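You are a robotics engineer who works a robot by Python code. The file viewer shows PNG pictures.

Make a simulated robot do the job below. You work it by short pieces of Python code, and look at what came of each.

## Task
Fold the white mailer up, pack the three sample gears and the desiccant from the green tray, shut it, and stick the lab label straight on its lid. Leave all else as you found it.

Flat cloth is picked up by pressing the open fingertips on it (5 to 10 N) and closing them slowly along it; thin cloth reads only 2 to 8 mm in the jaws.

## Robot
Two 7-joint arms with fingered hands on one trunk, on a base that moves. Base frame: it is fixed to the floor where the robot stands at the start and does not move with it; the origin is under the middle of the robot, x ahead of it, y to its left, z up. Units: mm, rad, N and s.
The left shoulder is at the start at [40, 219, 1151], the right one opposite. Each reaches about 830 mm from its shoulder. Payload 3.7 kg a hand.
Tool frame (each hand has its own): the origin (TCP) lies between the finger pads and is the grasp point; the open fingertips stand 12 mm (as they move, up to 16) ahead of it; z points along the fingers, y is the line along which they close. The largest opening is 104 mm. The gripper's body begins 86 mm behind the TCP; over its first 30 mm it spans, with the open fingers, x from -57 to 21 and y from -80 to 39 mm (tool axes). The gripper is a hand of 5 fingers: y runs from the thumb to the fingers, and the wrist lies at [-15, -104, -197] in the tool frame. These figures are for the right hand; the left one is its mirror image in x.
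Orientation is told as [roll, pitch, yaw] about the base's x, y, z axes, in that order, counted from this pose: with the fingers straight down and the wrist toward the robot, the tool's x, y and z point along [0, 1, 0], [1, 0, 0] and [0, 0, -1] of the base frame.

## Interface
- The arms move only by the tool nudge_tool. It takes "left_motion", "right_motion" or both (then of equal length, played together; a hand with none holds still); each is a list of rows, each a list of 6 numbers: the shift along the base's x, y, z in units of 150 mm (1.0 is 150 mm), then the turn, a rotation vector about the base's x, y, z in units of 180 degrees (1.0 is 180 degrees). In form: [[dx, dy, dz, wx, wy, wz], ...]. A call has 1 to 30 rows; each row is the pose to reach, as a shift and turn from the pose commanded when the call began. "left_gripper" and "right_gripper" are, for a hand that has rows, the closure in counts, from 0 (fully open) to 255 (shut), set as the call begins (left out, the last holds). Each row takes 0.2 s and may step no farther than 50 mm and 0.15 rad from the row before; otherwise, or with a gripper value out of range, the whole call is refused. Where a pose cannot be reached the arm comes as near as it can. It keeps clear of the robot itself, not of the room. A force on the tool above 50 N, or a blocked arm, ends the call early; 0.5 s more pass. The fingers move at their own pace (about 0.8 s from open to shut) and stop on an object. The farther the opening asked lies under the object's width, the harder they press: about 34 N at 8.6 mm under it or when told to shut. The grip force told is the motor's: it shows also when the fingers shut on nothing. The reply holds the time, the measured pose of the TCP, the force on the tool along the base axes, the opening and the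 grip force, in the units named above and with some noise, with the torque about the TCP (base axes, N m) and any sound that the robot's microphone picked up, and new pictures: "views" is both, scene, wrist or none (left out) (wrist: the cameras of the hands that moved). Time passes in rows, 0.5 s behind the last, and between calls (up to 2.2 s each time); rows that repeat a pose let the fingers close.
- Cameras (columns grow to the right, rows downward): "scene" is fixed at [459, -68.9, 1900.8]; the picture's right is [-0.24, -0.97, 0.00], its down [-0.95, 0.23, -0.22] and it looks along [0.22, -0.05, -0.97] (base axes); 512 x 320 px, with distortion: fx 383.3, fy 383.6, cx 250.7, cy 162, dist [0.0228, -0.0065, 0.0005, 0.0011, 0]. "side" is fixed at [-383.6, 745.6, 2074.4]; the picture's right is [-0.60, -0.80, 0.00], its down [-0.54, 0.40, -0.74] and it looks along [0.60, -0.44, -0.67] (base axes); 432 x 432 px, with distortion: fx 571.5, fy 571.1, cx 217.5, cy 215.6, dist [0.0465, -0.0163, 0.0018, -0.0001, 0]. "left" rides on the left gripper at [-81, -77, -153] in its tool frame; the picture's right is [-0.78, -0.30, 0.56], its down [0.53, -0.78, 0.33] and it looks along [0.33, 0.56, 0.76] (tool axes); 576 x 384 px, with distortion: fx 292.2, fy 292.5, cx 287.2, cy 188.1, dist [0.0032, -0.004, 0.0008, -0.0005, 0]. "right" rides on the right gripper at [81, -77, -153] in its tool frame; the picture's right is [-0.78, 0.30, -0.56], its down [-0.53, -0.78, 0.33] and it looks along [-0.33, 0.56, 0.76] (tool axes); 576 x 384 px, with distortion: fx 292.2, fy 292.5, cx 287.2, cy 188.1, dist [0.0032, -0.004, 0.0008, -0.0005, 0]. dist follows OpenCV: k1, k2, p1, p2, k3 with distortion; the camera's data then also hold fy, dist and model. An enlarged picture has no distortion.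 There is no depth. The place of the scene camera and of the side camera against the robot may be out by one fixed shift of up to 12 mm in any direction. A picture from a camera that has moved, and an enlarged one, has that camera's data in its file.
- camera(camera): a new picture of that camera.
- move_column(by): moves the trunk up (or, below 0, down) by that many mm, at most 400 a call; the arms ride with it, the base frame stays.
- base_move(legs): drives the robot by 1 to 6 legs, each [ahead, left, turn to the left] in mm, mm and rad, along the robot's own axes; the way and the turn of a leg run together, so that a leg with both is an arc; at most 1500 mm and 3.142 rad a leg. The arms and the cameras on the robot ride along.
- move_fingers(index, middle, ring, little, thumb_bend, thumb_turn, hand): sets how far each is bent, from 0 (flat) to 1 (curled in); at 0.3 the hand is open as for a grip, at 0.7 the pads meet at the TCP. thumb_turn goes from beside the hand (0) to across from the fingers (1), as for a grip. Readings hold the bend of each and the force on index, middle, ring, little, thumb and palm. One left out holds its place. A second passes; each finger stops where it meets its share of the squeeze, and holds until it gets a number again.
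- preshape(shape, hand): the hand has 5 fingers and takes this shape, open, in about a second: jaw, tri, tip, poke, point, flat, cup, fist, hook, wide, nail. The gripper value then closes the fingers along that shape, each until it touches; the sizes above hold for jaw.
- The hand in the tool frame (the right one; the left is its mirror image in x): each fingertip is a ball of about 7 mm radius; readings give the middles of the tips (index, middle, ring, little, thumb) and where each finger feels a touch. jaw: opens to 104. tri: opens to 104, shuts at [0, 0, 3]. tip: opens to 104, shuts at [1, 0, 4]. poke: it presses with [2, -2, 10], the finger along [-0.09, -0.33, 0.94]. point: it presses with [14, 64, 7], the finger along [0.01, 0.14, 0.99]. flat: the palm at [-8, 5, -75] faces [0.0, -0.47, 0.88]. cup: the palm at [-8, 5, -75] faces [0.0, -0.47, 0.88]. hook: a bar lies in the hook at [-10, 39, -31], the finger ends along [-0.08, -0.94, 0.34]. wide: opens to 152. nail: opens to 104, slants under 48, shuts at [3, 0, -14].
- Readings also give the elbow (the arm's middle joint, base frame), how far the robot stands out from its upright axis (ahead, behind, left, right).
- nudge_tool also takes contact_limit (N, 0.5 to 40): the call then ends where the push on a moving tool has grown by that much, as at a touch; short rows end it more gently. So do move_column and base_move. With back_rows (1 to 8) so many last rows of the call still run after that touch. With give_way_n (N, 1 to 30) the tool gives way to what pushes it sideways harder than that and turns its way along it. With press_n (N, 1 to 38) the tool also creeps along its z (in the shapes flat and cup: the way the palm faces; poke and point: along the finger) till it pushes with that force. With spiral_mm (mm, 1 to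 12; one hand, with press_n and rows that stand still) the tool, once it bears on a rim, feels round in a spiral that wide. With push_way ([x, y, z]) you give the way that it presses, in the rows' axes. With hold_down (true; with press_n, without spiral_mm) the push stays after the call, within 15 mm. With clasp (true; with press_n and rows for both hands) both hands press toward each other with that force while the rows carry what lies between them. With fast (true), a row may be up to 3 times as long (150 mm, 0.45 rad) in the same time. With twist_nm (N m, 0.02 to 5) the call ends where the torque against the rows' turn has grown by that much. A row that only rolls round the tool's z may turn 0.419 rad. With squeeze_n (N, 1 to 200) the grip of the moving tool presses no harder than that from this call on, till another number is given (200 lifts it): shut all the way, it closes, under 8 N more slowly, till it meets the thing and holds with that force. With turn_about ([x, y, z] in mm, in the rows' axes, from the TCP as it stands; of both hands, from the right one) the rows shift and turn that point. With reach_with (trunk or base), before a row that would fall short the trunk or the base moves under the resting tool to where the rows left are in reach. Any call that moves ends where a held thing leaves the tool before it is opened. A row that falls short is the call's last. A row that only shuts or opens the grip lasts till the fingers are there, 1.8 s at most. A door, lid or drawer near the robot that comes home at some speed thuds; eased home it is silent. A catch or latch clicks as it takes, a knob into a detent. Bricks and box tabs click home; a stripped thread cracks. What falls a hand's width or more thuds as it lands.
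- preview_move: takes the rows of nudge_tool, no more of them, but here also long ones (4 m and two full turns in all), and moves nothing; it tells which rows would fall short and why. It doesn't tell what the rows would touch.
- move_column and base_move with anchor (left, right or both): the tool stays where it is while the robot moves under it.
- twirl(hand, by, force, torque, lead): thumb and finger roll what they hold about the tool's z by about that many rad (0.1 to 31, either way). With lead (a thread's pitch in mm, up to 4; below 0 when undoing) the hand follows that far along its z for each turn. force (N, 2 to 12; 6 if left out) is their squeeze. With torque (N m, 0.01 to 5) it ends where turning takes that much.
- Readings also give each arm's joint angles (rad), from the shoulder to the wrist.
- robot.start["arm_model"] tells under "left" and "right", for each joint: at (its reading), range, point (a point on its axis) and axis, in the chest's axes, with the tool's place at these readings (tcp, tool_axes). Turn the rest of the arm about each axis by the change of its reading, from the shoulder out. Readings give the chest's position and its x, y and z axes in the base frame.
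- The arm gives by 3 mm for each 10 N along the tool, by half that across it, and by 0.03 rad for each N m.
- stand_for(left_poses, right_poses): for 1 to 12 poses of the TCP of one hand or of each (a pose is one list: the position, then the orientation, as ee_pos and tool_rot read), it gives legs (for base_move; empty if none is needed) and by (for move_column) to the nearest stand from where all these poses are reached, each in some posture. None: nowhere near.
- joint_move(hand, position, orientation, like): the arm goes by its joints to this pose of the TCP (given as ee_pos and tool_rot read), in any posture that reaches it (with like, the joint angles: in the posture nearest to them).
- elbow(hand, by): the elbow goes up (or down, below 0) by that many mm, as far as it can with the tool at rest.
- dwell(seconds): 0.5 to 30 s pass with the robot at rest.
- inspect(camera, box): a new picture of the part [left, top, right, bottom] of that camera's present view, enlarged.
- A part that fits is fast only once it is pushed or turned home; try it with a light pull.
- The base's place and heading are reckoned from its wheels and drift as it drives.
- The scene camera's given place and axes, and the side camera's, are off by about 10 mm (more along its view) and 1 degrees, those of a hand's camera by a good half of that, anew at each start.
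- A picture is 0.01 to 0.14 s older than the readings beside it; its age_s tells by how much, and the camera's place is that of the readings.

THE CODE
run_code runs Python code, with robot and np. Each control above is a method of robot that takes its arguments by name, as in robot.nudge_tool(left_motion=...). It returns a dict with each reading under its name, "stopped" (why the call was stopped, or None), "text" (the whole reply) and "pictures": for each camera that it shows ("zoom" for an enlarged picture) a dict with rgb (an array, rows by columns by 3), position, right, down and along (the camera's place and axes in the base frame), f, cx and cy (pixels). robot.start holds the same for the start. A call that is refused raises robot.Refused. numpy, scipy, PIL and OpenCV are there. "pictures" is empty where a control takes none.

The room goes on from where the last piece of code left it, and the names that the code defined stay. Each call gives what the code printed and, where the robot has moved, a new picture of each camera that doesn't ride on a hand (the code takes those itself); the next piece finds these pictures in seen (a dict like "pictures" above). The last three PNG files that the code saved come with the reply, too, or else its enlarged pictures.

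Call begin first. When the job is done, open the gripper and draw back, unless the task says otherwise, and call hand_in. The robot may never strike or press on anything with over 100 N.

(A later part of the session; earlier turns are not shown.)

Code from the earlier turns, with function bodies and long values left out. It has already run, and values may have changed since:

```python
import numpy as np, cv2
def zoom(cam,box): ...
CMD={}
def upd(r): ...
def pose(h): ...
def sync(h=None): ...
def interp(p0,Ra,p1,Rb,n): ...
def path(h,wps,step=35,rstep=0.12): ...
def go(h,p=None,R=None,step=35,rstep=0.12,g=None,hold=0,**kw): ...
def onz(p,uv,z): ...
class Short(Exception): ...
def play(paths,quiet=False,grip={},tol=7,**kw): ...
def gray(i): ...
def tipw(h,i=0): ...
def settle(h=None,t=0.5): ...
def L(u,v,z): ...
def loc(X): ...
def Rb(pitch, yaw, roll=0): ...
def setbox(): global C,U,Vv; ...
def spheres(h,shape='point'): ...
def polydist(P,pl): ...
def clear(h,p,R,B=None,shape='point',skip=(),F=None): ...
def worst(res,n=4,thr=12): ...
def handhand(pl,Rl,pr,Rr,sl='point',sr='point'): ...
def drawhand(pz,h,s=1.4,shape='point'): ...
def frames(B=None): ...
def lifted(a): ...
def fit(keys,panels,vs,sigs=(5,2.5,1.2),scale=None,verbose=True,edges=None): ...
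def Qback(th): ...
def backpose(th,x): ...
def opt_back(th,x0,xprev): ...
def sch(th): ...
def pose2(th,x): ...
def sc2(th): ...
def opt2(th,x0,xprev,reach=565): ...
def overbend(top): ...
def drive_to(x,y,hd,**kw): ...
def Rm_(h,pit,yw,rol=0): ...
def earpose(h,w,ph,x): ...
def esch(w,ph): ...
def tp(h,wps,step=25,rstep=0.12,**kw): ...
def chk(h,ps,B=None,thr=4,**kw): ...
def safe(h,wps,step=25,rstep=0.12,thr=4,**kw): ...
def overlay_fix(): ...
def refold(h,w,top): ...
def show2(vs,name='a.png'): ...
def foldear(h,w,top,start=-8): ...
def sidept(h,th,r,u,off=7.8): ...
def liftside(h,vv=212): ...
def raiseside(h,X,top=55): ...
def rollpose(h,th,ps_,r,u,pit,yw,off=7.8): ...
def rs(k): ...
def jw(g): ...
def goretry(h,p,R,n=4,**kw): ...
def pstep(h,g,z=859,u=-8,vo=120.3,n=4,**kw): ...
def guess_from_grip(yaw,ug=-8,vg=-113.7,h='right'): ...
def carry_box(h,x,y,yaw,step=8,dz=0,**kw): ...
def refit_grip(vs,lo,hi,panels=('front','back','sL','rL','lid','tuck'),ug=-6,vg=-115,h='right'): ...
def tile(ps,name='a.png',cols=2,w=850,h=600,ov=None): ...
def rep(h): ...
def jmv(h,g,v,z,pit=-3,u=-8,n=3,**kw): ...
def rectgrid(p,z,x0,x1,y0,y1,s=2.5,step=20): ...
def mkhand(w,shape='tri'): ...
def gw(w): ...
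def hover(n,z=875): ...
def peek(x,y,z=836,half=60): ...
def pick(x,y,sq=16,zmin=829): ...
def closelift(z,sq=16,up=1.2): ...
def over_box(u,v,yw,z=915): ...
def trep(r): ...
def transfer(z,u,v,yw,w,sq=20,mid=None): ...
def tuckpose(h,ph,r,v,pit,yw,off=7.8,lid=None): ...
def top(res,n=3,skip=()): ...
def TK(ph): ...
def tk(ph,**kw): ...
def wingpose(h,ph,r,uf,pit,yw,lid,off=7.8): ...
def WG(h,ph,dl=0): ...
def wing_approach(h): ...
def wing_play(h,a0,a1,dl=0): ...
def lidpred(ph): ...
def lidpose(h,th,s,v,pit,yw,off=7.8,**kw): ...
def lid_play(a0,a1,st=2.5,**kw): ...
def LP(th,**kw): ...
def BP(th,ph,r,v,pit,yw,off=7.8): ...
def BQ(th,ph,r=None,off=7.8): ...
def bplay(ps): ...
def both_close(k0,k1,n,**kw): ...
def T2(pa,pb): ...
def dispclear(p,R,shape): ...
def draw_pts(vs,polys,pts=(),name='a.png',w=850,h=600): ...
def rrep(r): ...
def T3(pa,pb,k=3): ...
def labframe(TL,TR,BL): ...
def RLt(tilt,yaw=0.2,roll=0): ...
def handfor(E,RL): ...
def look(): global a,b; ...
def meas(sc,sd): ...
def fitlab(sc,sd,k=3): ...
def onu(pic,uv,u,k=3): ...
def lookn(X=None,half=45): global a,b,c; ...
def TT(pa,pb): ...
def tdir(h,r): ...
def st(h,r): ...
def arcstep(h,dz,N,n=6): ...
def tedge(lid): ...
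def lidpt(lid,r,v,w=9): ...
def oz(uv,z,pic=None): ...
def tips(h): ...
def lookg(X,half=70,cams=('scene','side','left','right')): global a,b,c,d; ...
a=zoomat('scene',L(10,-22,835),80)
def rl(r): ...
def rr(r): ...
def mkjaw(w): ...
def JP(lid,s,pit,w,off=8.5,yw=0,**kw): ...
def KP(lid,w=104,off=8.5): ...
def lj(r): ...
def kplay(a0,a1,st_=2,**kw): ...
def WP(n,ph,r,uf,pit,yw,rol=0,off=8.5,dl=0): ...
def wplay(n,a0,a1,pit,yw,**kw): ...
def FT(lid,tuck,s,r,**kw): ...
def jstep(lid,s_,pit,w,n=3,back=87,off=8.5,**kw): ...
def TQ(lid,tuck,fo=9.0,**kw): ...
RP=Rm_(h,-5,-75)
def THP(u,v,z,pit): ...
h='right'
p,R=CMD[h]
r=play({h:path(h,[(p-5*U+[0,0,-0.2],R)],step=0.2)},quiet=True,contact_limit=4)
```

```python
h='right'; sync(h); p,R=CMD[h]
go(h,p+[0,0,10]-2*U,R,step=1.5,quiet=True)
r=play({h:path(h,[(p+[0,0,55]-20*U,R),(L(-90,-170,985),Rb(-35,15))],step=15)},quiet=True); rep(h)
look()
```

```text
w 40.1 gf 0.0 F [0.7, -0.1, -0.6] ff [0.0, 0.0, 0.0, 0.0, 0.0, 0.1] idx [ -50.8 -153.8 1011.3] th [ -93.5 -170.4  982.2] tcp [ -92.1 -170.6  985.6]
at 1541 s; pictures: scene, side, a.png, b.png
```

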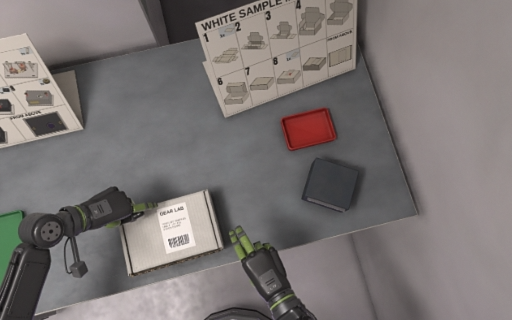

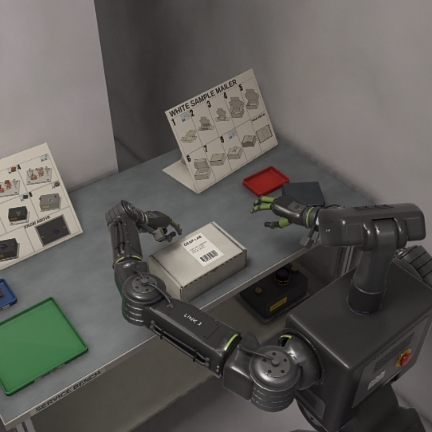

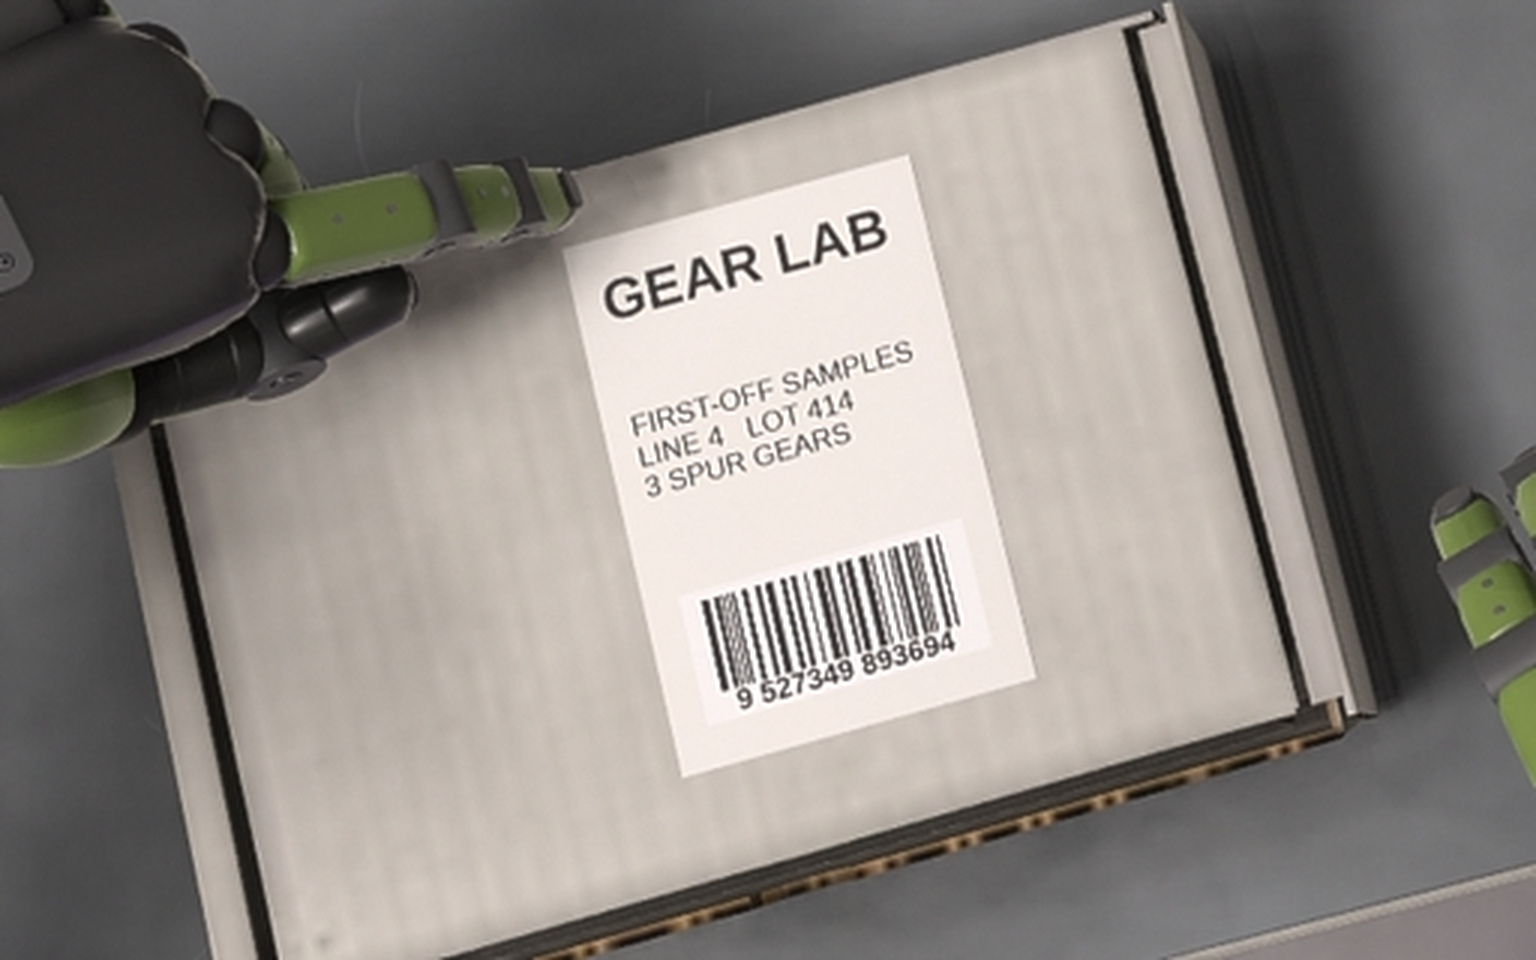

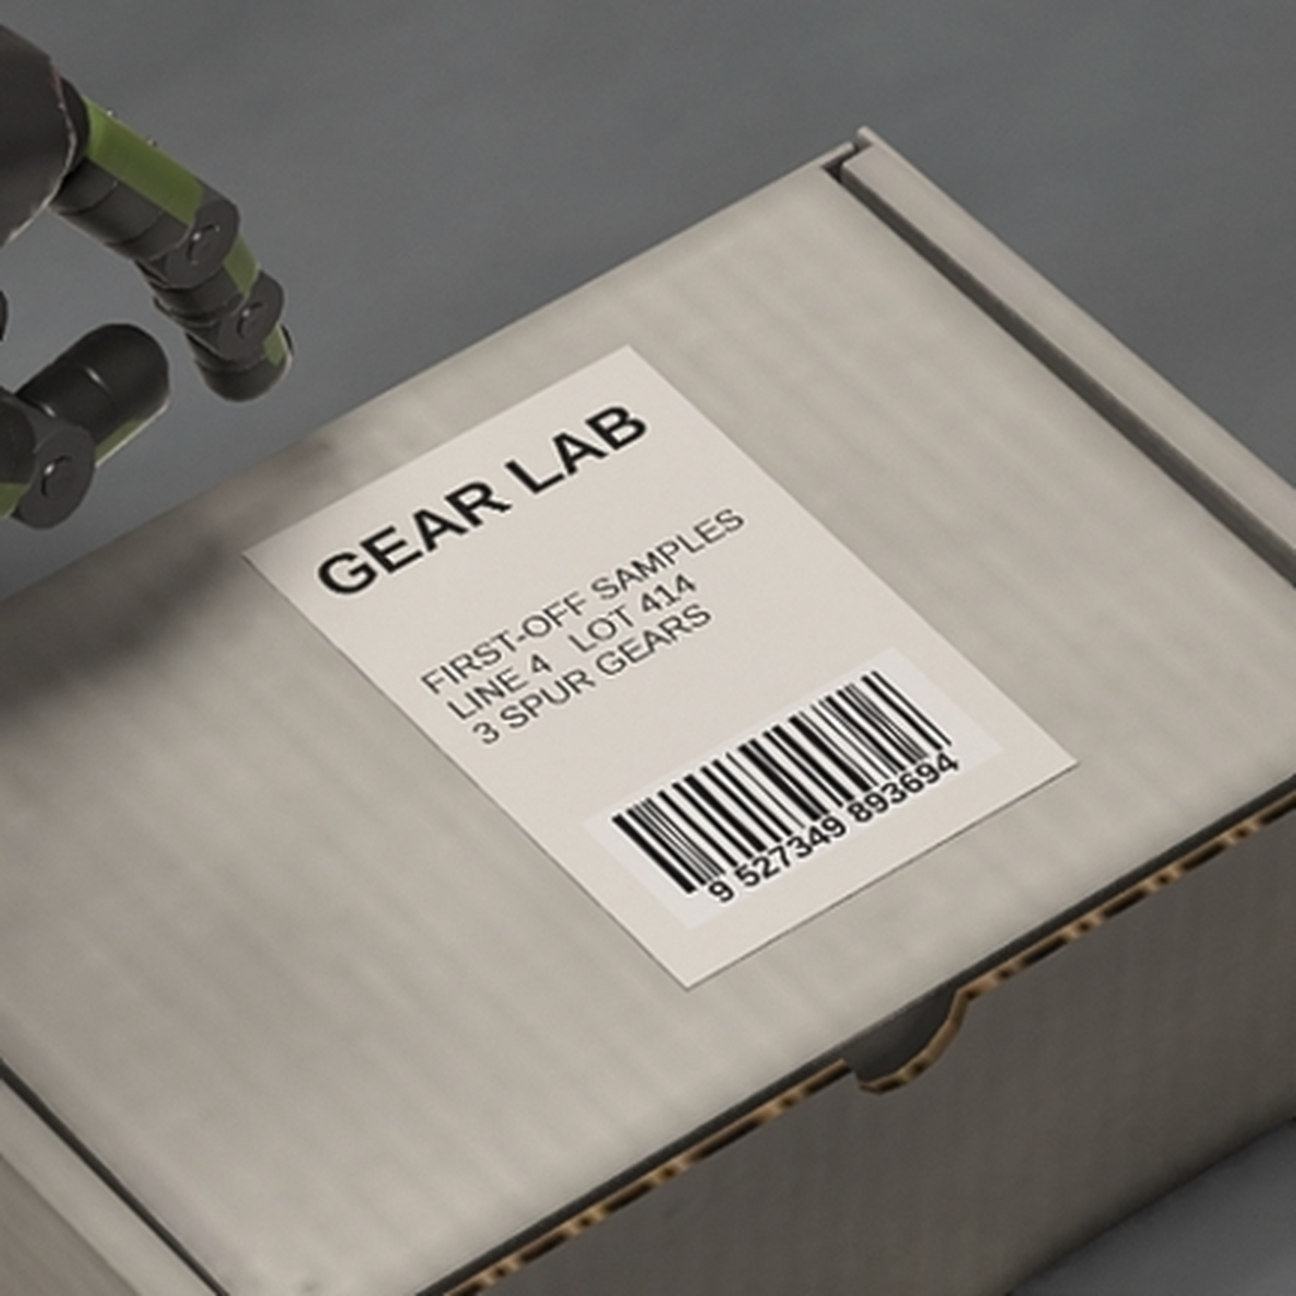

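```python
EL,RLL=fitlab({'TL':(563,250),'TR':(908,154),'BL':(682,778),'BR':(1036,679)},{'TL':(241,553),'TR':(628,344),'BL':(688,989),'BR':(1079,765)})
P_=lambda pt,z: loc(onz(a,np.array(pt,float)/3-1/3,z)[0])
e1=P_((908,154),898.5)-P_((563,250),898.5); e2=P_((1152,10),898.5)-P_((105,301),898.5); e3=P_((908,154),898.5)-P_((1036,679),895.5); e4=P_((1126,30),898.5)-P_((1298,711),894.5)
print('label top edge vs lid back edge',np.degrees(np.arctan2(e1[0],-e1[1])-np.arctan2(e2[0],-e2[1])).round(2),' long edge vs lid side',np.degrees(np.arctan2(e3[1],e3[0])-np.arctan2(e4[1],e4[0])).round(2))
c1=zoom('scene',[195,0,365,115]); c2=zoom('scene',[295,15,375,75]); c3=zoom('scene',[262,42,340,100]); c4=zoom('side',[160,65,285,195])
tile([c1,c2,c3,c4],'a.png',w=1000,h=700)
```

```text
edge [ 65.2 -19.1 899.3] yaw -0.34 tilt -1.9 roll 0.1 res 0.43
label top edge vs lid back edge -0.05  long edge vs lid side 0.12
at 1541 s; pictures: a.png
```

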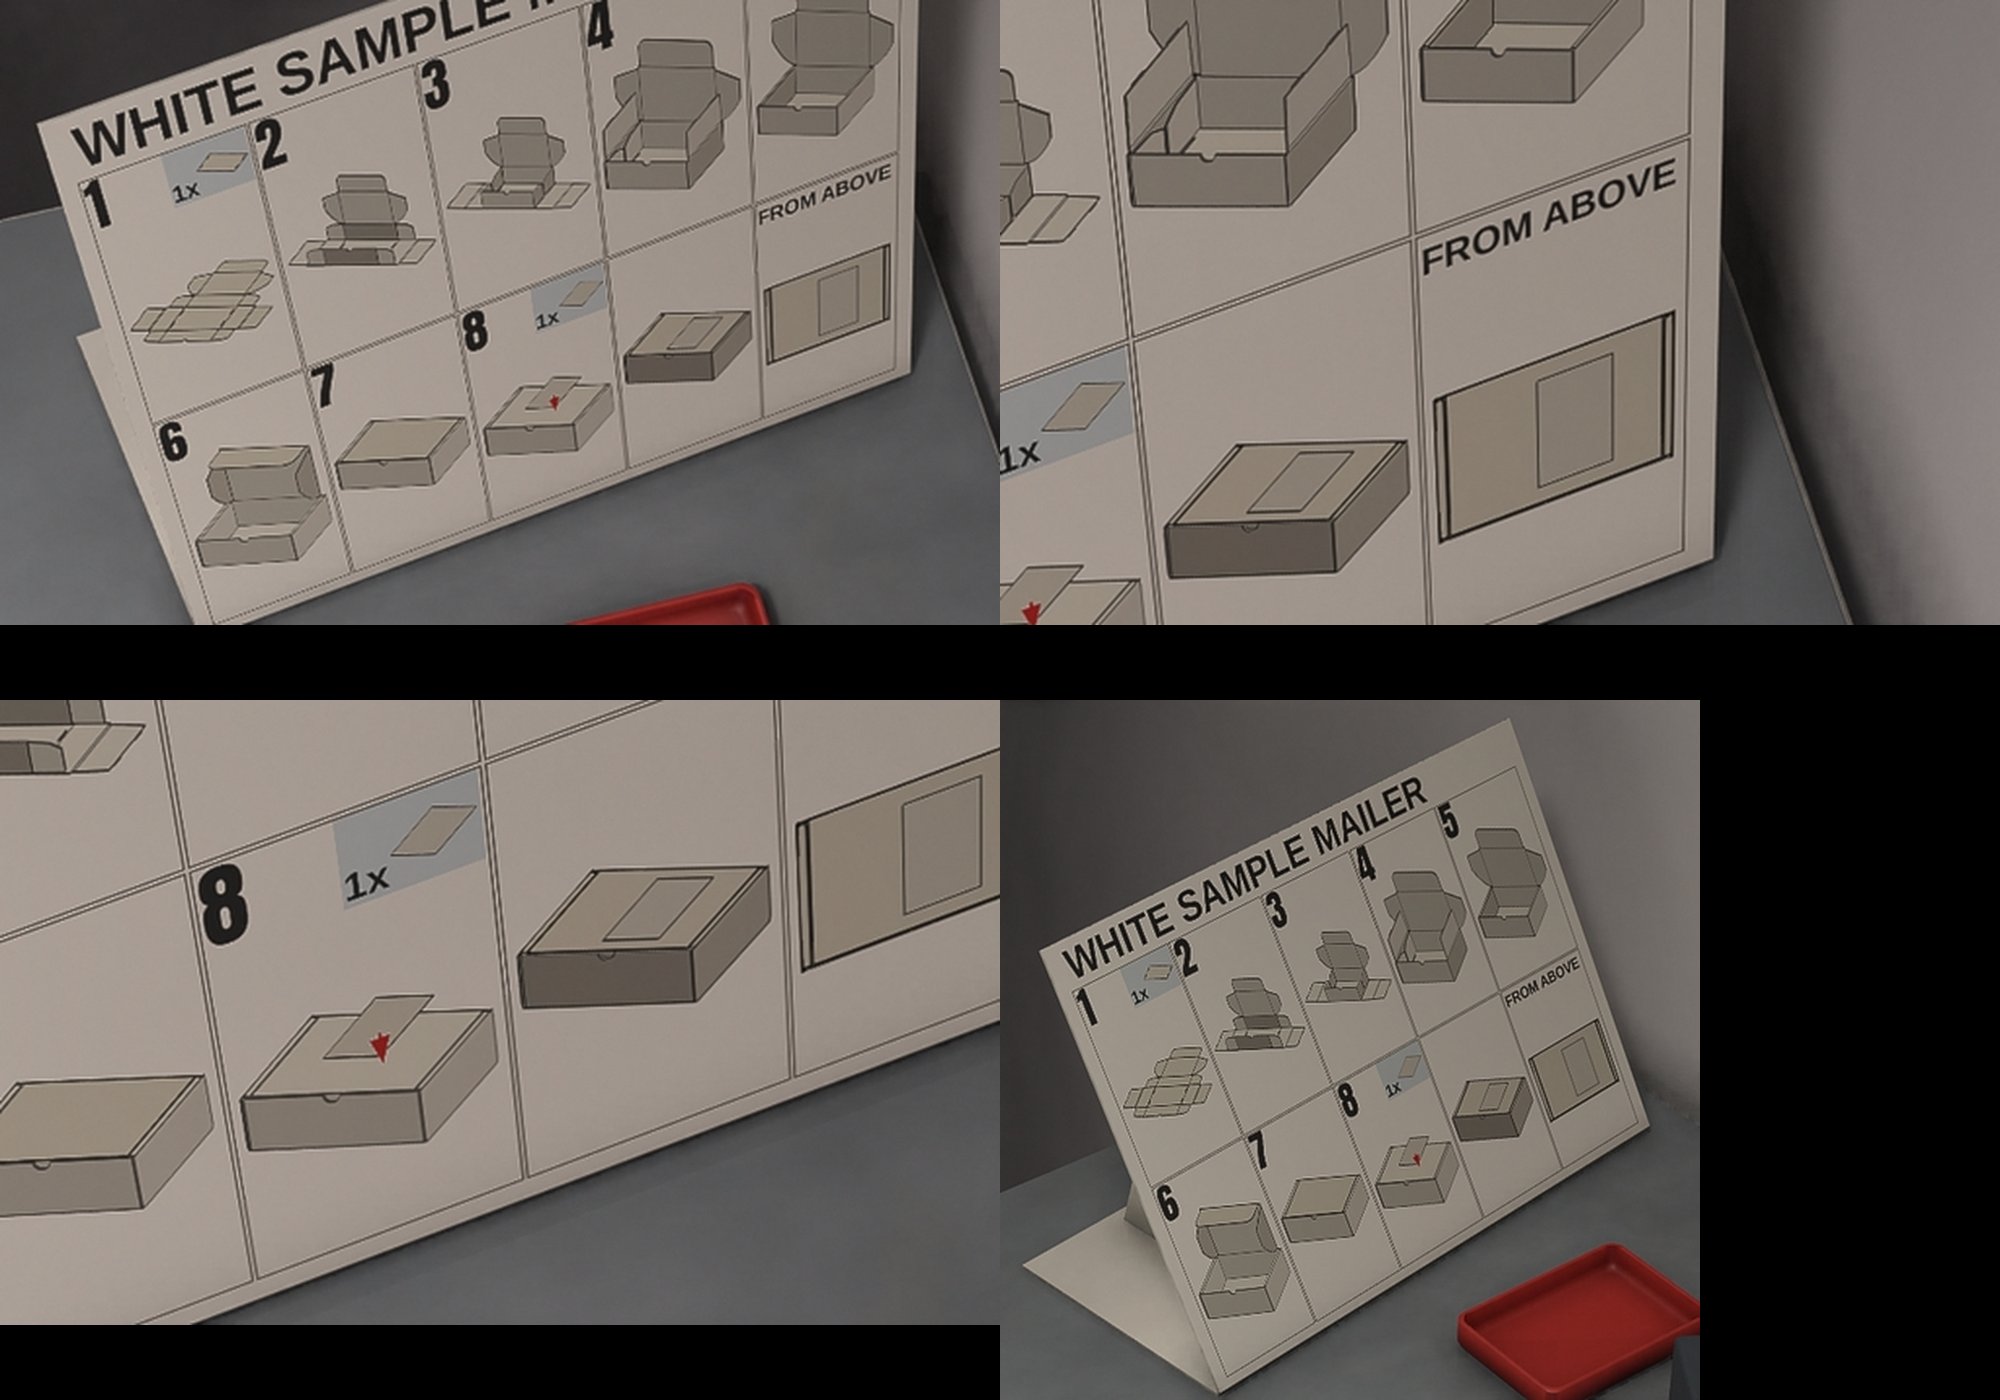

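```python
h='left'; sync(h)
vL=-19.1+2.5
tp(h,[(L(-22,vL,935),RP)],step=10); tp(h,[(L(-22,vL,911),RP)],step=3); upd(robot.dwell(seconds=0.5)); print(loc(tipw(h)))
r=tp(h,[(L(-22,vL,898),RP)],step=0.5,contact_limit=1.0); st(h,r)
p,R=CMD[h]
r=play({h:[(p,R)]*2+interp(p,R,p-5*U,R,10)+[(p-5*U,R)]},press_n=1,push_way=[0,0,-1],quiet=True); st(h,r)
settle(h); p,R=CMD[h]
go(h,p+[0,0,8],R,step=1,quiet=True); go(h,p+[0,0,35]+75*Vv+20*U,R,step=12,quiet=True)
look()
```

```text
[-20.71 -14.88 910.58]
left stop tip [-23.1 -14.7 904.5] F [ 0.2 -0.2  1.4] ff 1.1 touch [ 2.1  0.9 -6.6] 
left - tip [-27.5 -14.5 903.6] F [0.9 0.1 1.8] ff 1.1 touch [ 0.   0.3 -6.1]
at 1558 s; pictures: scene, side, a.png, b.png
```

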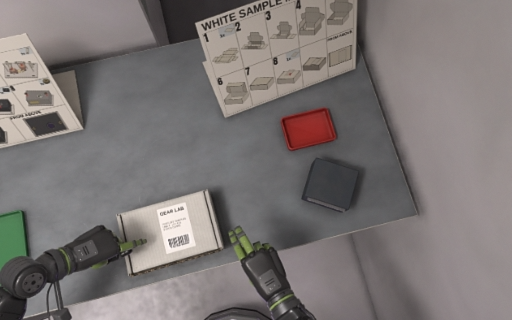

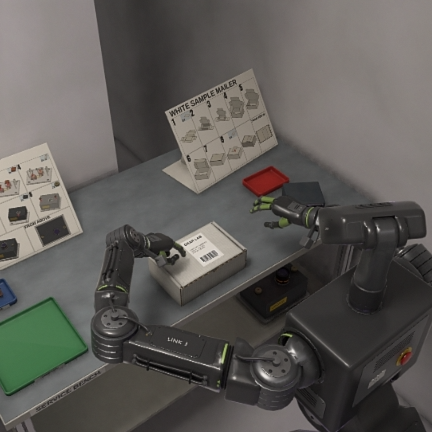

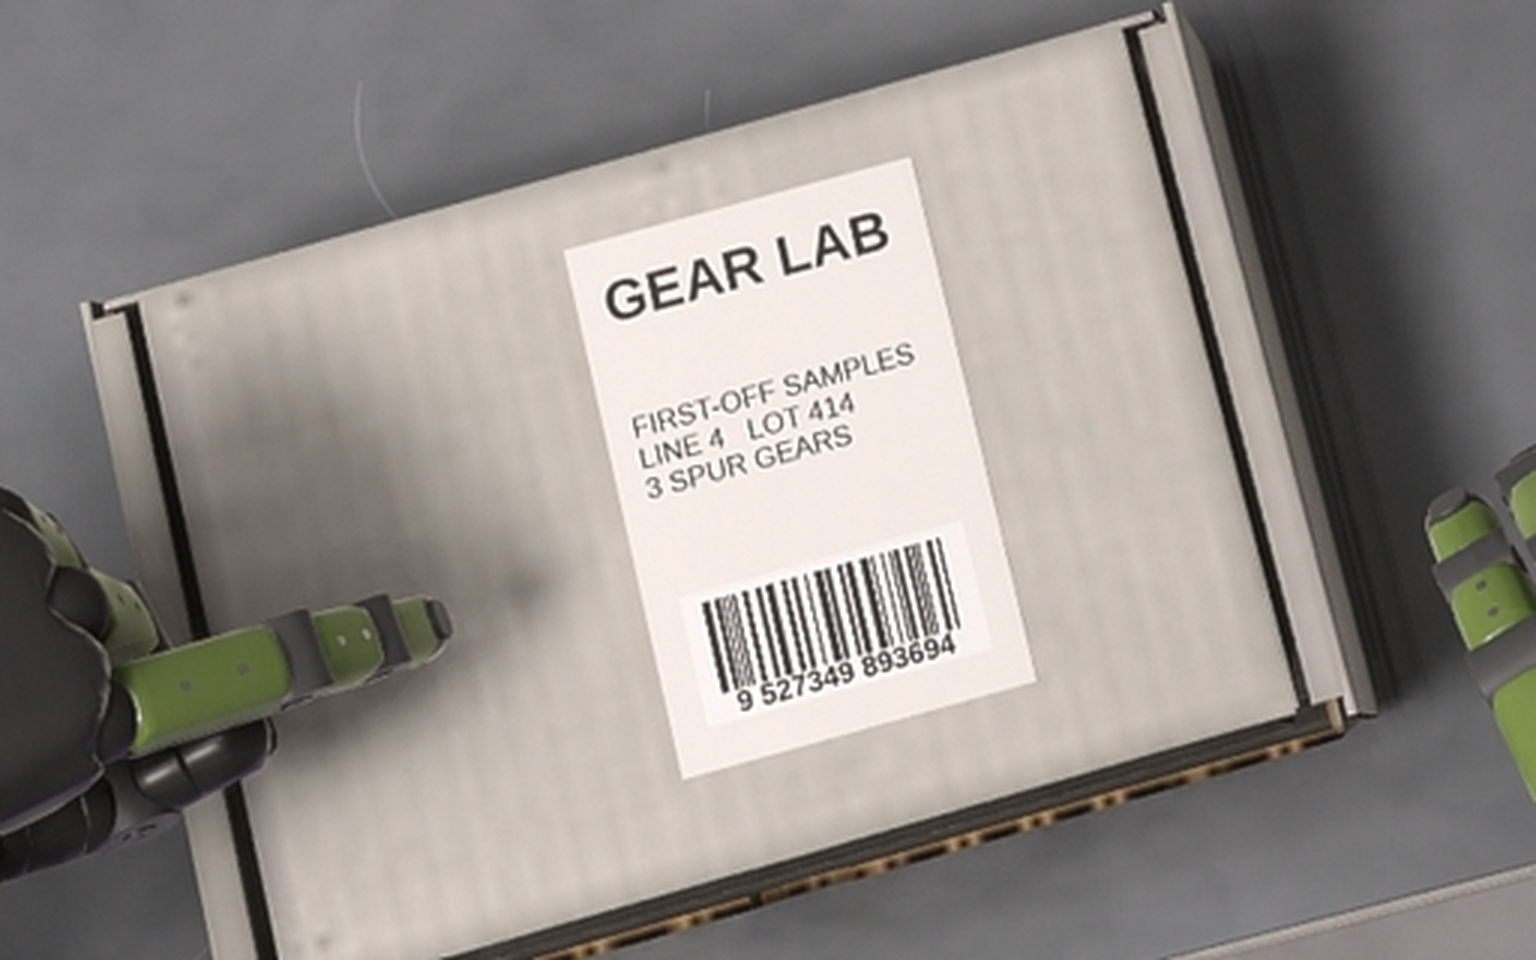

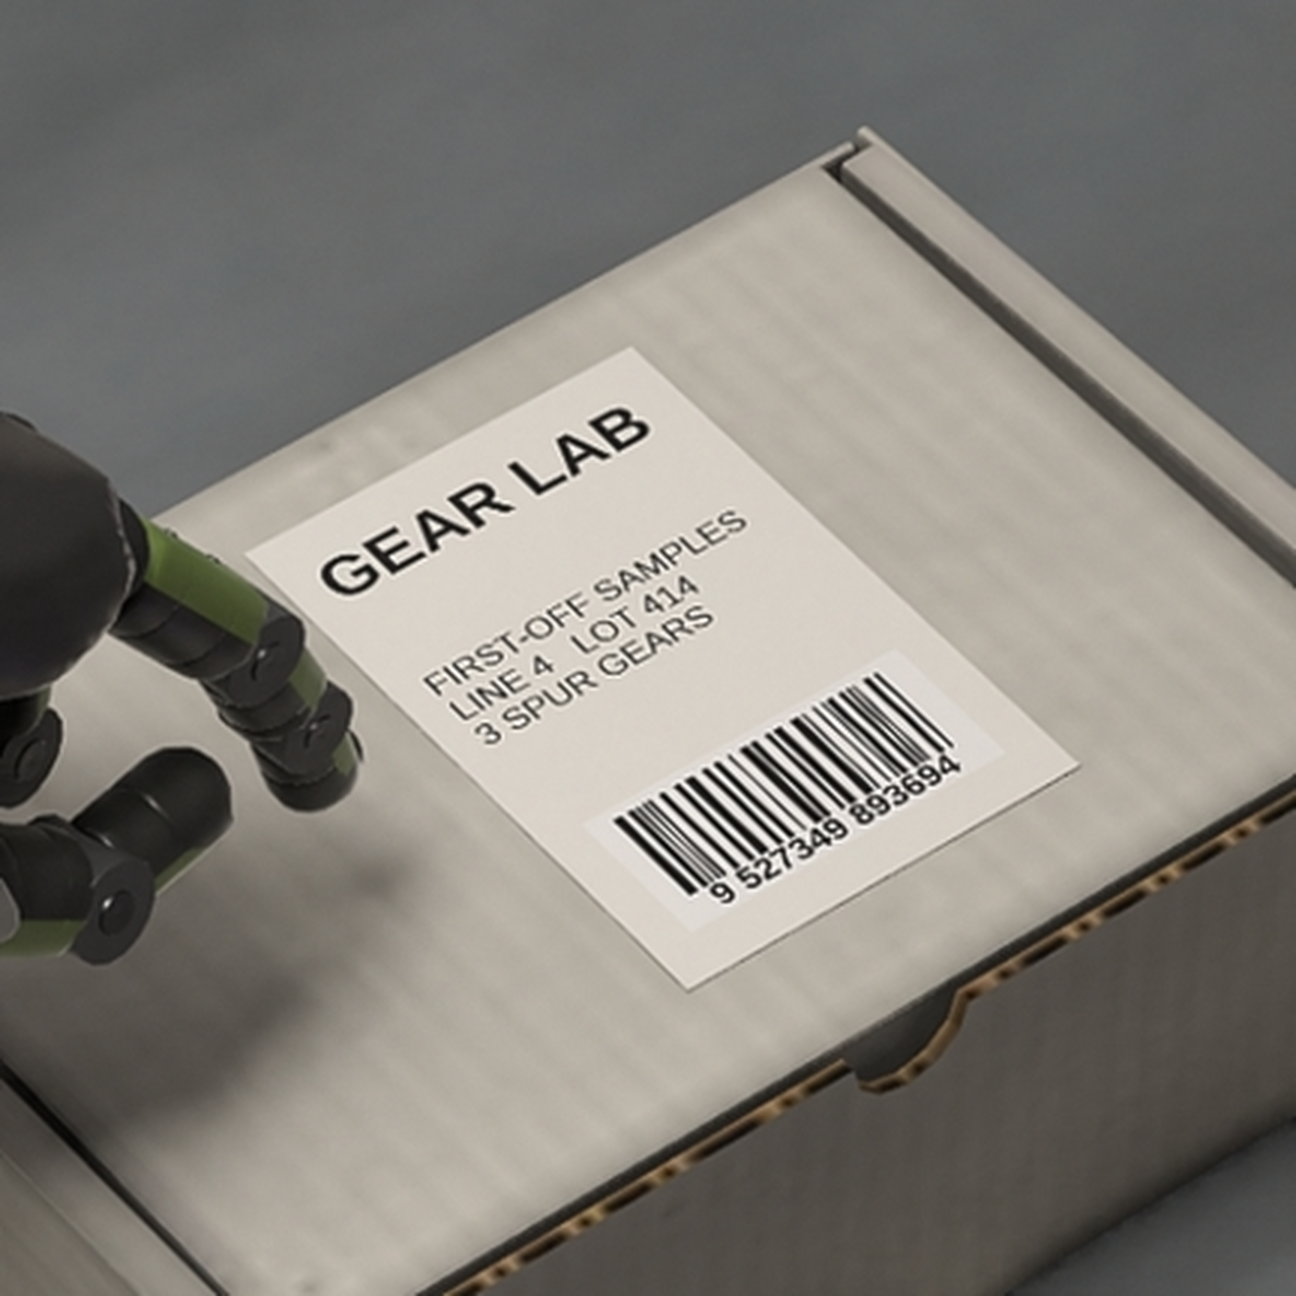

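```python
h='left'; sync(h)
def zl(u): return 904.3+(u+23)*0.031
def dab(u,v,forces=(8,),n=8,hop=14):
    tp(h,[(L(u,v+2.5,zl(u)+hop),RP)],step=10)
    tp(h,[(L(u,v+2.5,zl(u)+4),RP)],step=2.5)
    r=tp(h,[(L(u,v+2.5,zl(u)-6),RP)],step=0.6,contact_limit=1.2)
    for f in forces:
        r=play({h:[CMD[h]]*n},press_n=f,push_way=[0,0,-1],quiet=True); st(h,r)
    settle(h); p,R=CMD[h]
    for k in range(2):
        try: play({h:interp(*CMD[h],p+[0,0,6],R,5)+interp(p+[0,0,6],R,p+[0,0,hop+2],R,3)},quiet=True,tol=10); break
        except Short as e: print('short',e); settle(h)
tp(h,[(L(8,10,935),RP)],step=12)
dab(8,-19.3,forces=(4,8))
go(h,CMD[h][0]+[0,0,20]+85*Vv,None,step=14,quiet=True)
look()
```

```text
left - tip [  5.4 -20.5 903.8] F [-0.1  0.4  3. ] ff 4.0 touch [ 0.7  0.6 -5.7] 
left - tip [  5.8 -20.9 903.9] F [-0.9  0.8  6.7] ff 7.9 touch [ 0.6 -0.6 -4.9]
at 1572 s; pictures: scene, side, a.png, b.png
```

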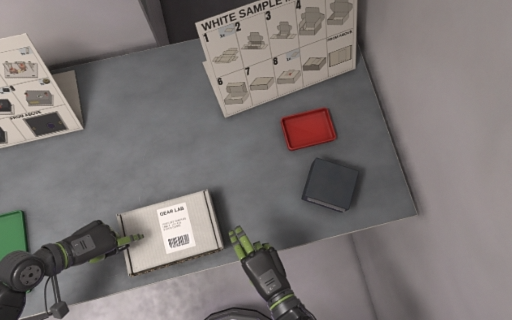

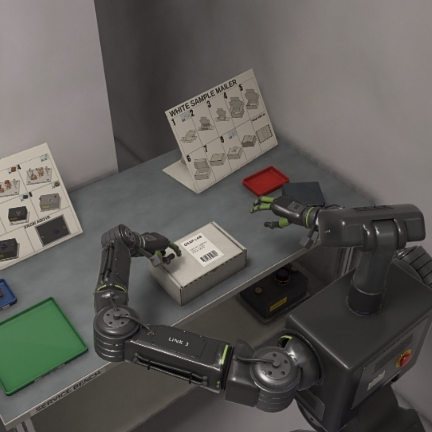

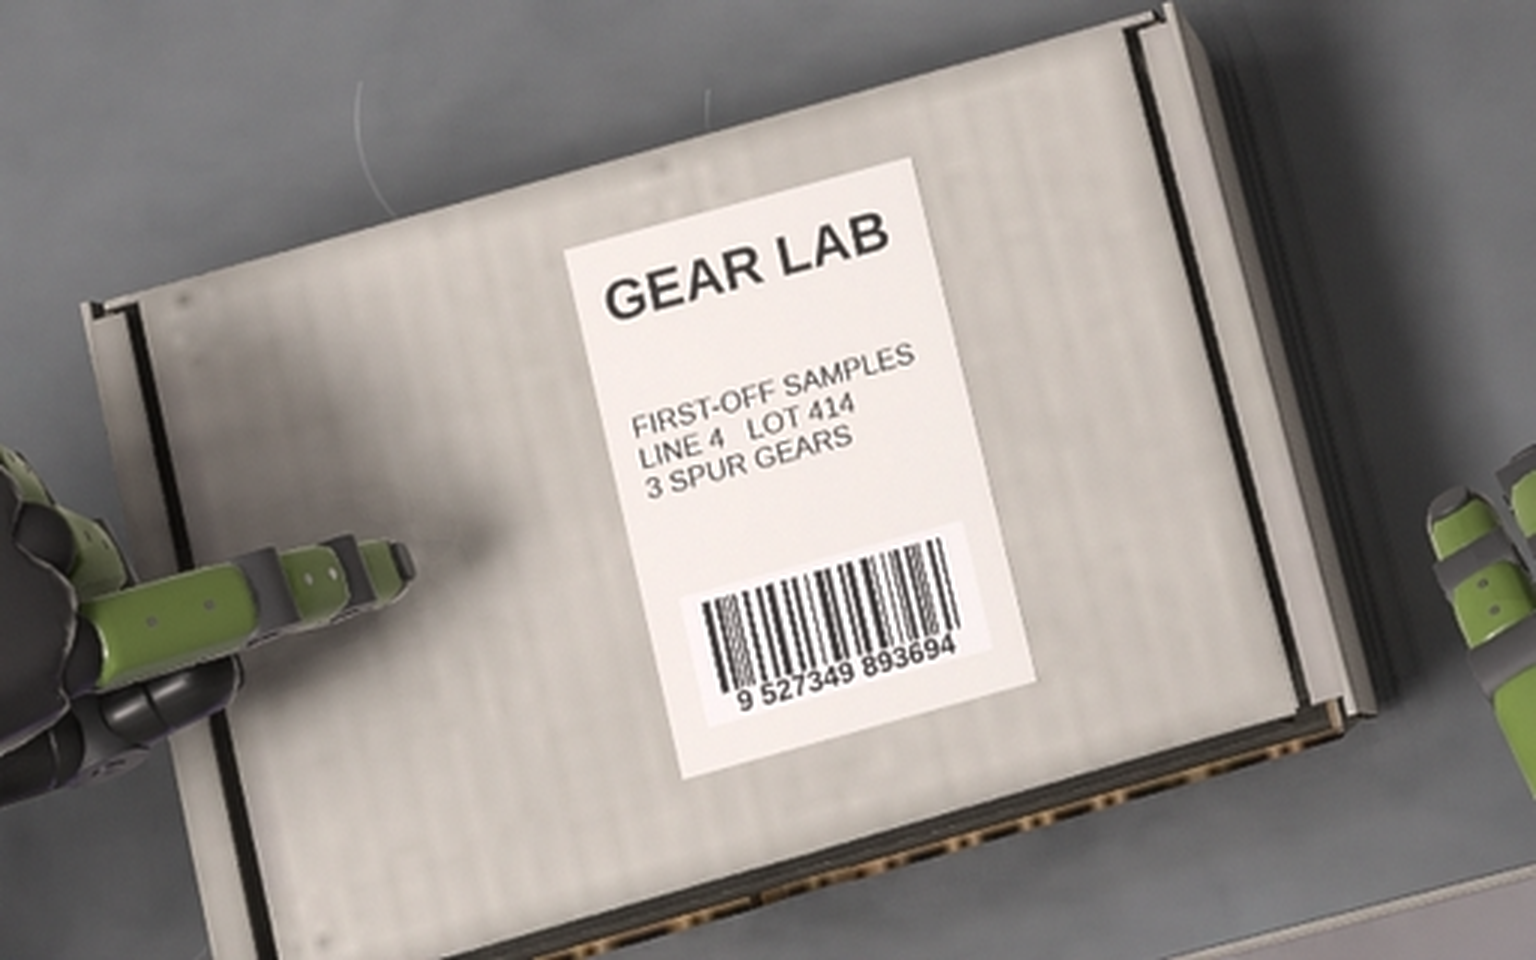

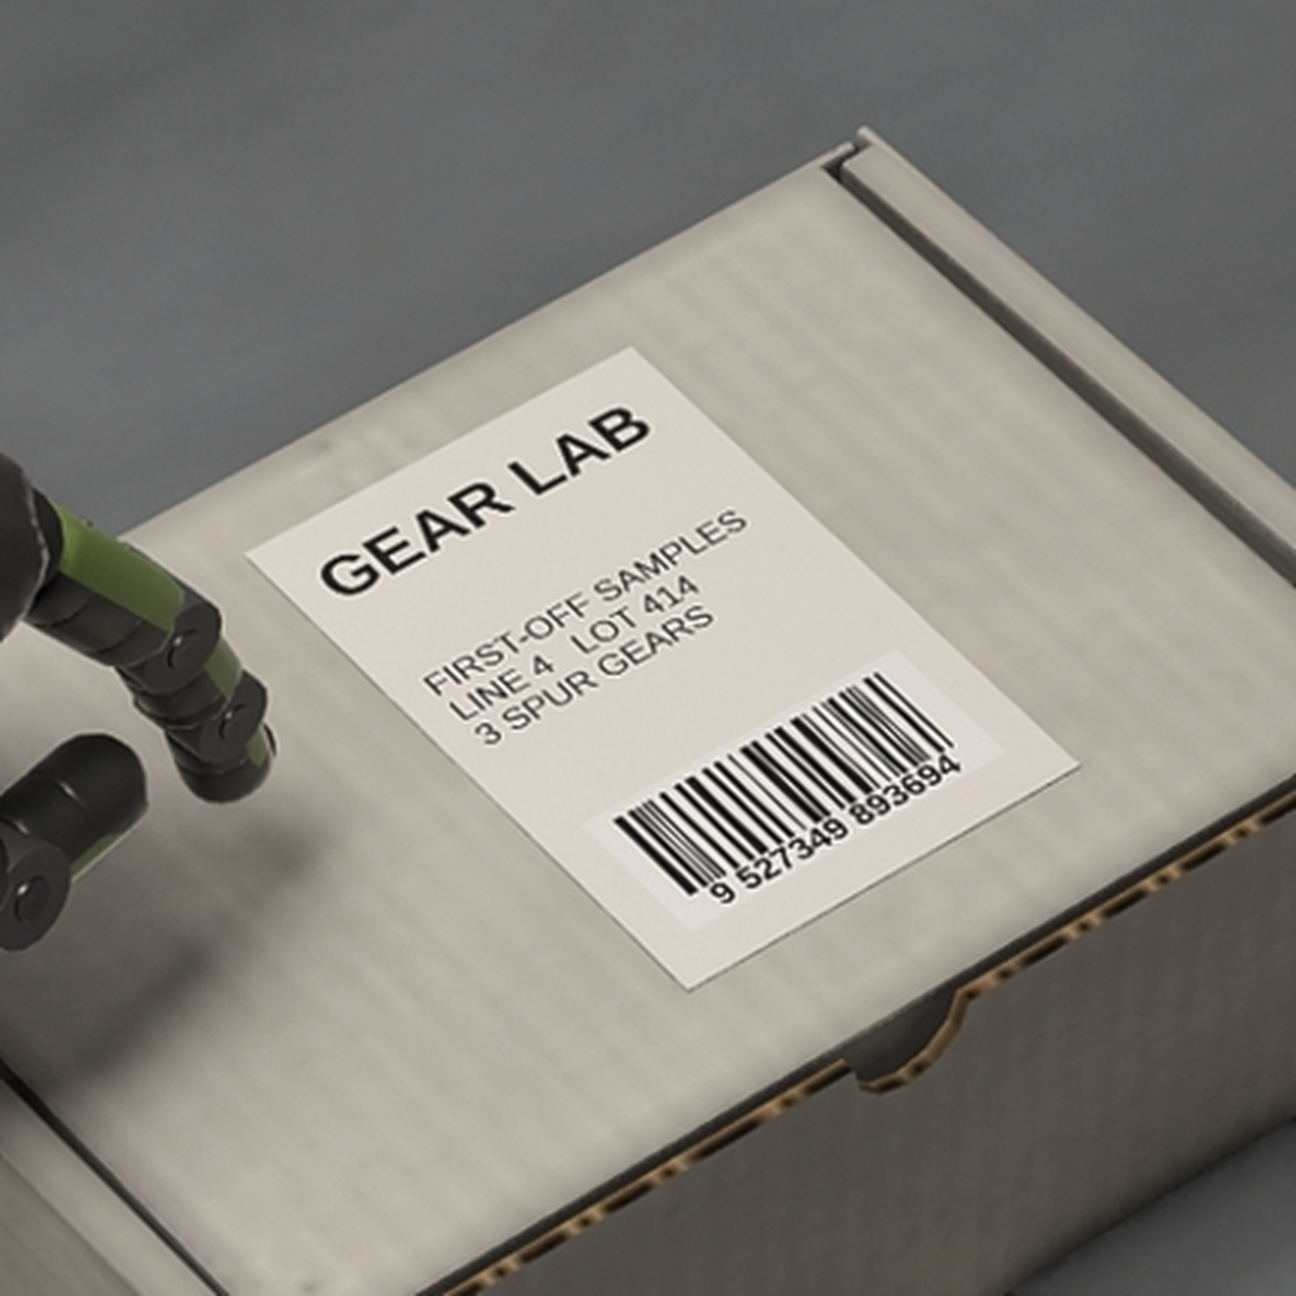

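```python
h='left'; sync(h)
tp(h,[(L(30,30,930),RP)],step=12)
for u,v in ((53,7),(53,-19),(53,-45),(8,-45),(-37,-45),(-37,-19),(-37,7),(8,7)):
    dab(u,v,forces=(8,),n=10)
go(h,CMD[h][0]+[0,0,20]+70*Vv,None,step=14,quiet=True)
look()
```

```text
left - tip [ 52.7  10.5 905. ] F [-0.6  1.6  6.5] ff 8.3 touch [-0.2 -1.5 -4.1] 
left - tip [ 52.9 -19.2 903.5] F [-0.7  0.6  6.6] ff 7.6 touch [ 0.3 -2.9 -4.5] 
left - tip [ 52.9 -40.  905.2] F [-1.   1.4  6.2] ff 8.4 touch [ 0.5 -1.3 -6. ] 
left - tip [  6.4 -42.9 904.5] F [-0.4  1.   6.6] ff 7.7 touch [ 1.3 -3.3 -4.1] 
left - tip [-35.5 -41.9 901.2] F [-0.6  1.   6.6] ff 8.4 touch [ 1.6 -2.3 -5.2] 
left - tip [-37.2 -16.8 900.6] F [-0.5  1.1  6. ] ff 8.6 touch [ 1.4 -1.7 -3.3] 
left - tip [-39.    9.6 903.4] F [-0.8  1.6  6.5] ff 9.0 touch [ 1.2 -1.6 -4.1] 
!! left off by 7.6 mm 0.023 rad
t=1635.5 stopped=None
 left p=[560.7, 184.6, 906.6] rpy=[-0.002, -0.064, -1.261] F=[-0.3, 0.6, 0.9] w=95.9 g=0.1 ff=[0.1, 0.0, 0.1, 0.0, 0.1, 0.0]
  | left joints allow a turn about the tool's z of: [0.873, -0.524]
Traceback (most recent call last):
  File "code302", line 4, in <module>
    dab(u,v,forces=(8,),n=10)
    ~~~^^^^^^^^^^^^^^^^^^^^^^
  File "code301", line 4, in dab
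    tp(h,[(L(u,v+2.5,zl(u)+hop),RP)],step=10)
    ~~^^^^^^^^^^^^^^^^^^^^^^^^^^^^^^^^^^^^^^^
  File "code81", line 5, in tp
    def tp(h,wps,step=25,rstep=0.12,**kw): return play({h:tippath(h,wps,step=step,rstep=rstep,t=TP[h])},quiet=True,**kw)
                                                  ~~~~^^^^^^^^^^^^^^^^^^^^^^^^^^^^^^^^^^^^^^^^^^^^^^^^^^^^^^^^^^^^^^^^^^
  File "code10", line 21, in play
    brief(r,tuple(paths)); raise Short(r['stopped'])
                           ^^^^^^^^^^^^^^^^^^^^^^^^^
Short: None
at 1635 s; pictures: scene, side
```

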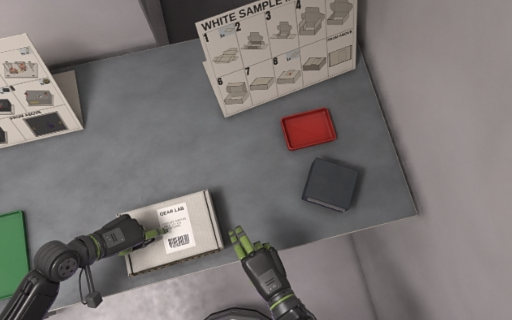

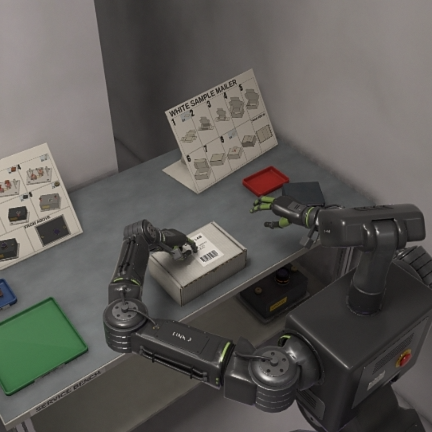

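```python
h='left'; settle(h); print(loc(tipw(h)))
go(h,CMD[h][0]+[0,0,10],None,step=3,quiet=True)
dab(8,7,forces=(8,),n=10)
settle(h); u,v=-37,-19
tp(h,[(L(u,v,zl(u)+18),RP)],step=8); tp(h,[(L(u,v,zl(u)+4),RP)],step=2.5)
r=tp(h,[(L(u,v,zl(u)-8),RP)],step=0.6,contact_limit=1.2); st(h,r)
p,R=CMD[h]
r=play({h:[(p,R)]*2+interp(p,R,p+16*Vv,R,16)},press_n=2,push_way=[0,0,-1],quiet=True); st(h,r)
settle(h); p,R=CMD[h]
play({h:interp(p,R,p+[0,0,12],R,8)},quiet=True,tol=12); settle(h)
play({h:path(h,[(p+[0,0,50],R),(p+[0,0,75]+170*Vv,R)],step=16)},quiet=True,tol=12)
look()
```

```text
[  6.27  11.66 910.45]
left - tip [  6.7   7.7 904.8] F [-0.3  1.3  5.6] ff 8.1 touch [ 0.5 -0.6 -3.8] 
left stop tip [-37.1 -17.4 903.1] F [-1.2  0.9  0.7] ff 1.6 touch [ 0.4  0.3 -5.7] 
left - tip [-37.8  -3.8 903. ] F [-0.2 -0.6  1.7] ff 2.3 touch [ 0.9 -0.4 -4.3]
at 1665 s; pictures: scene, side, a.png, b.png
```

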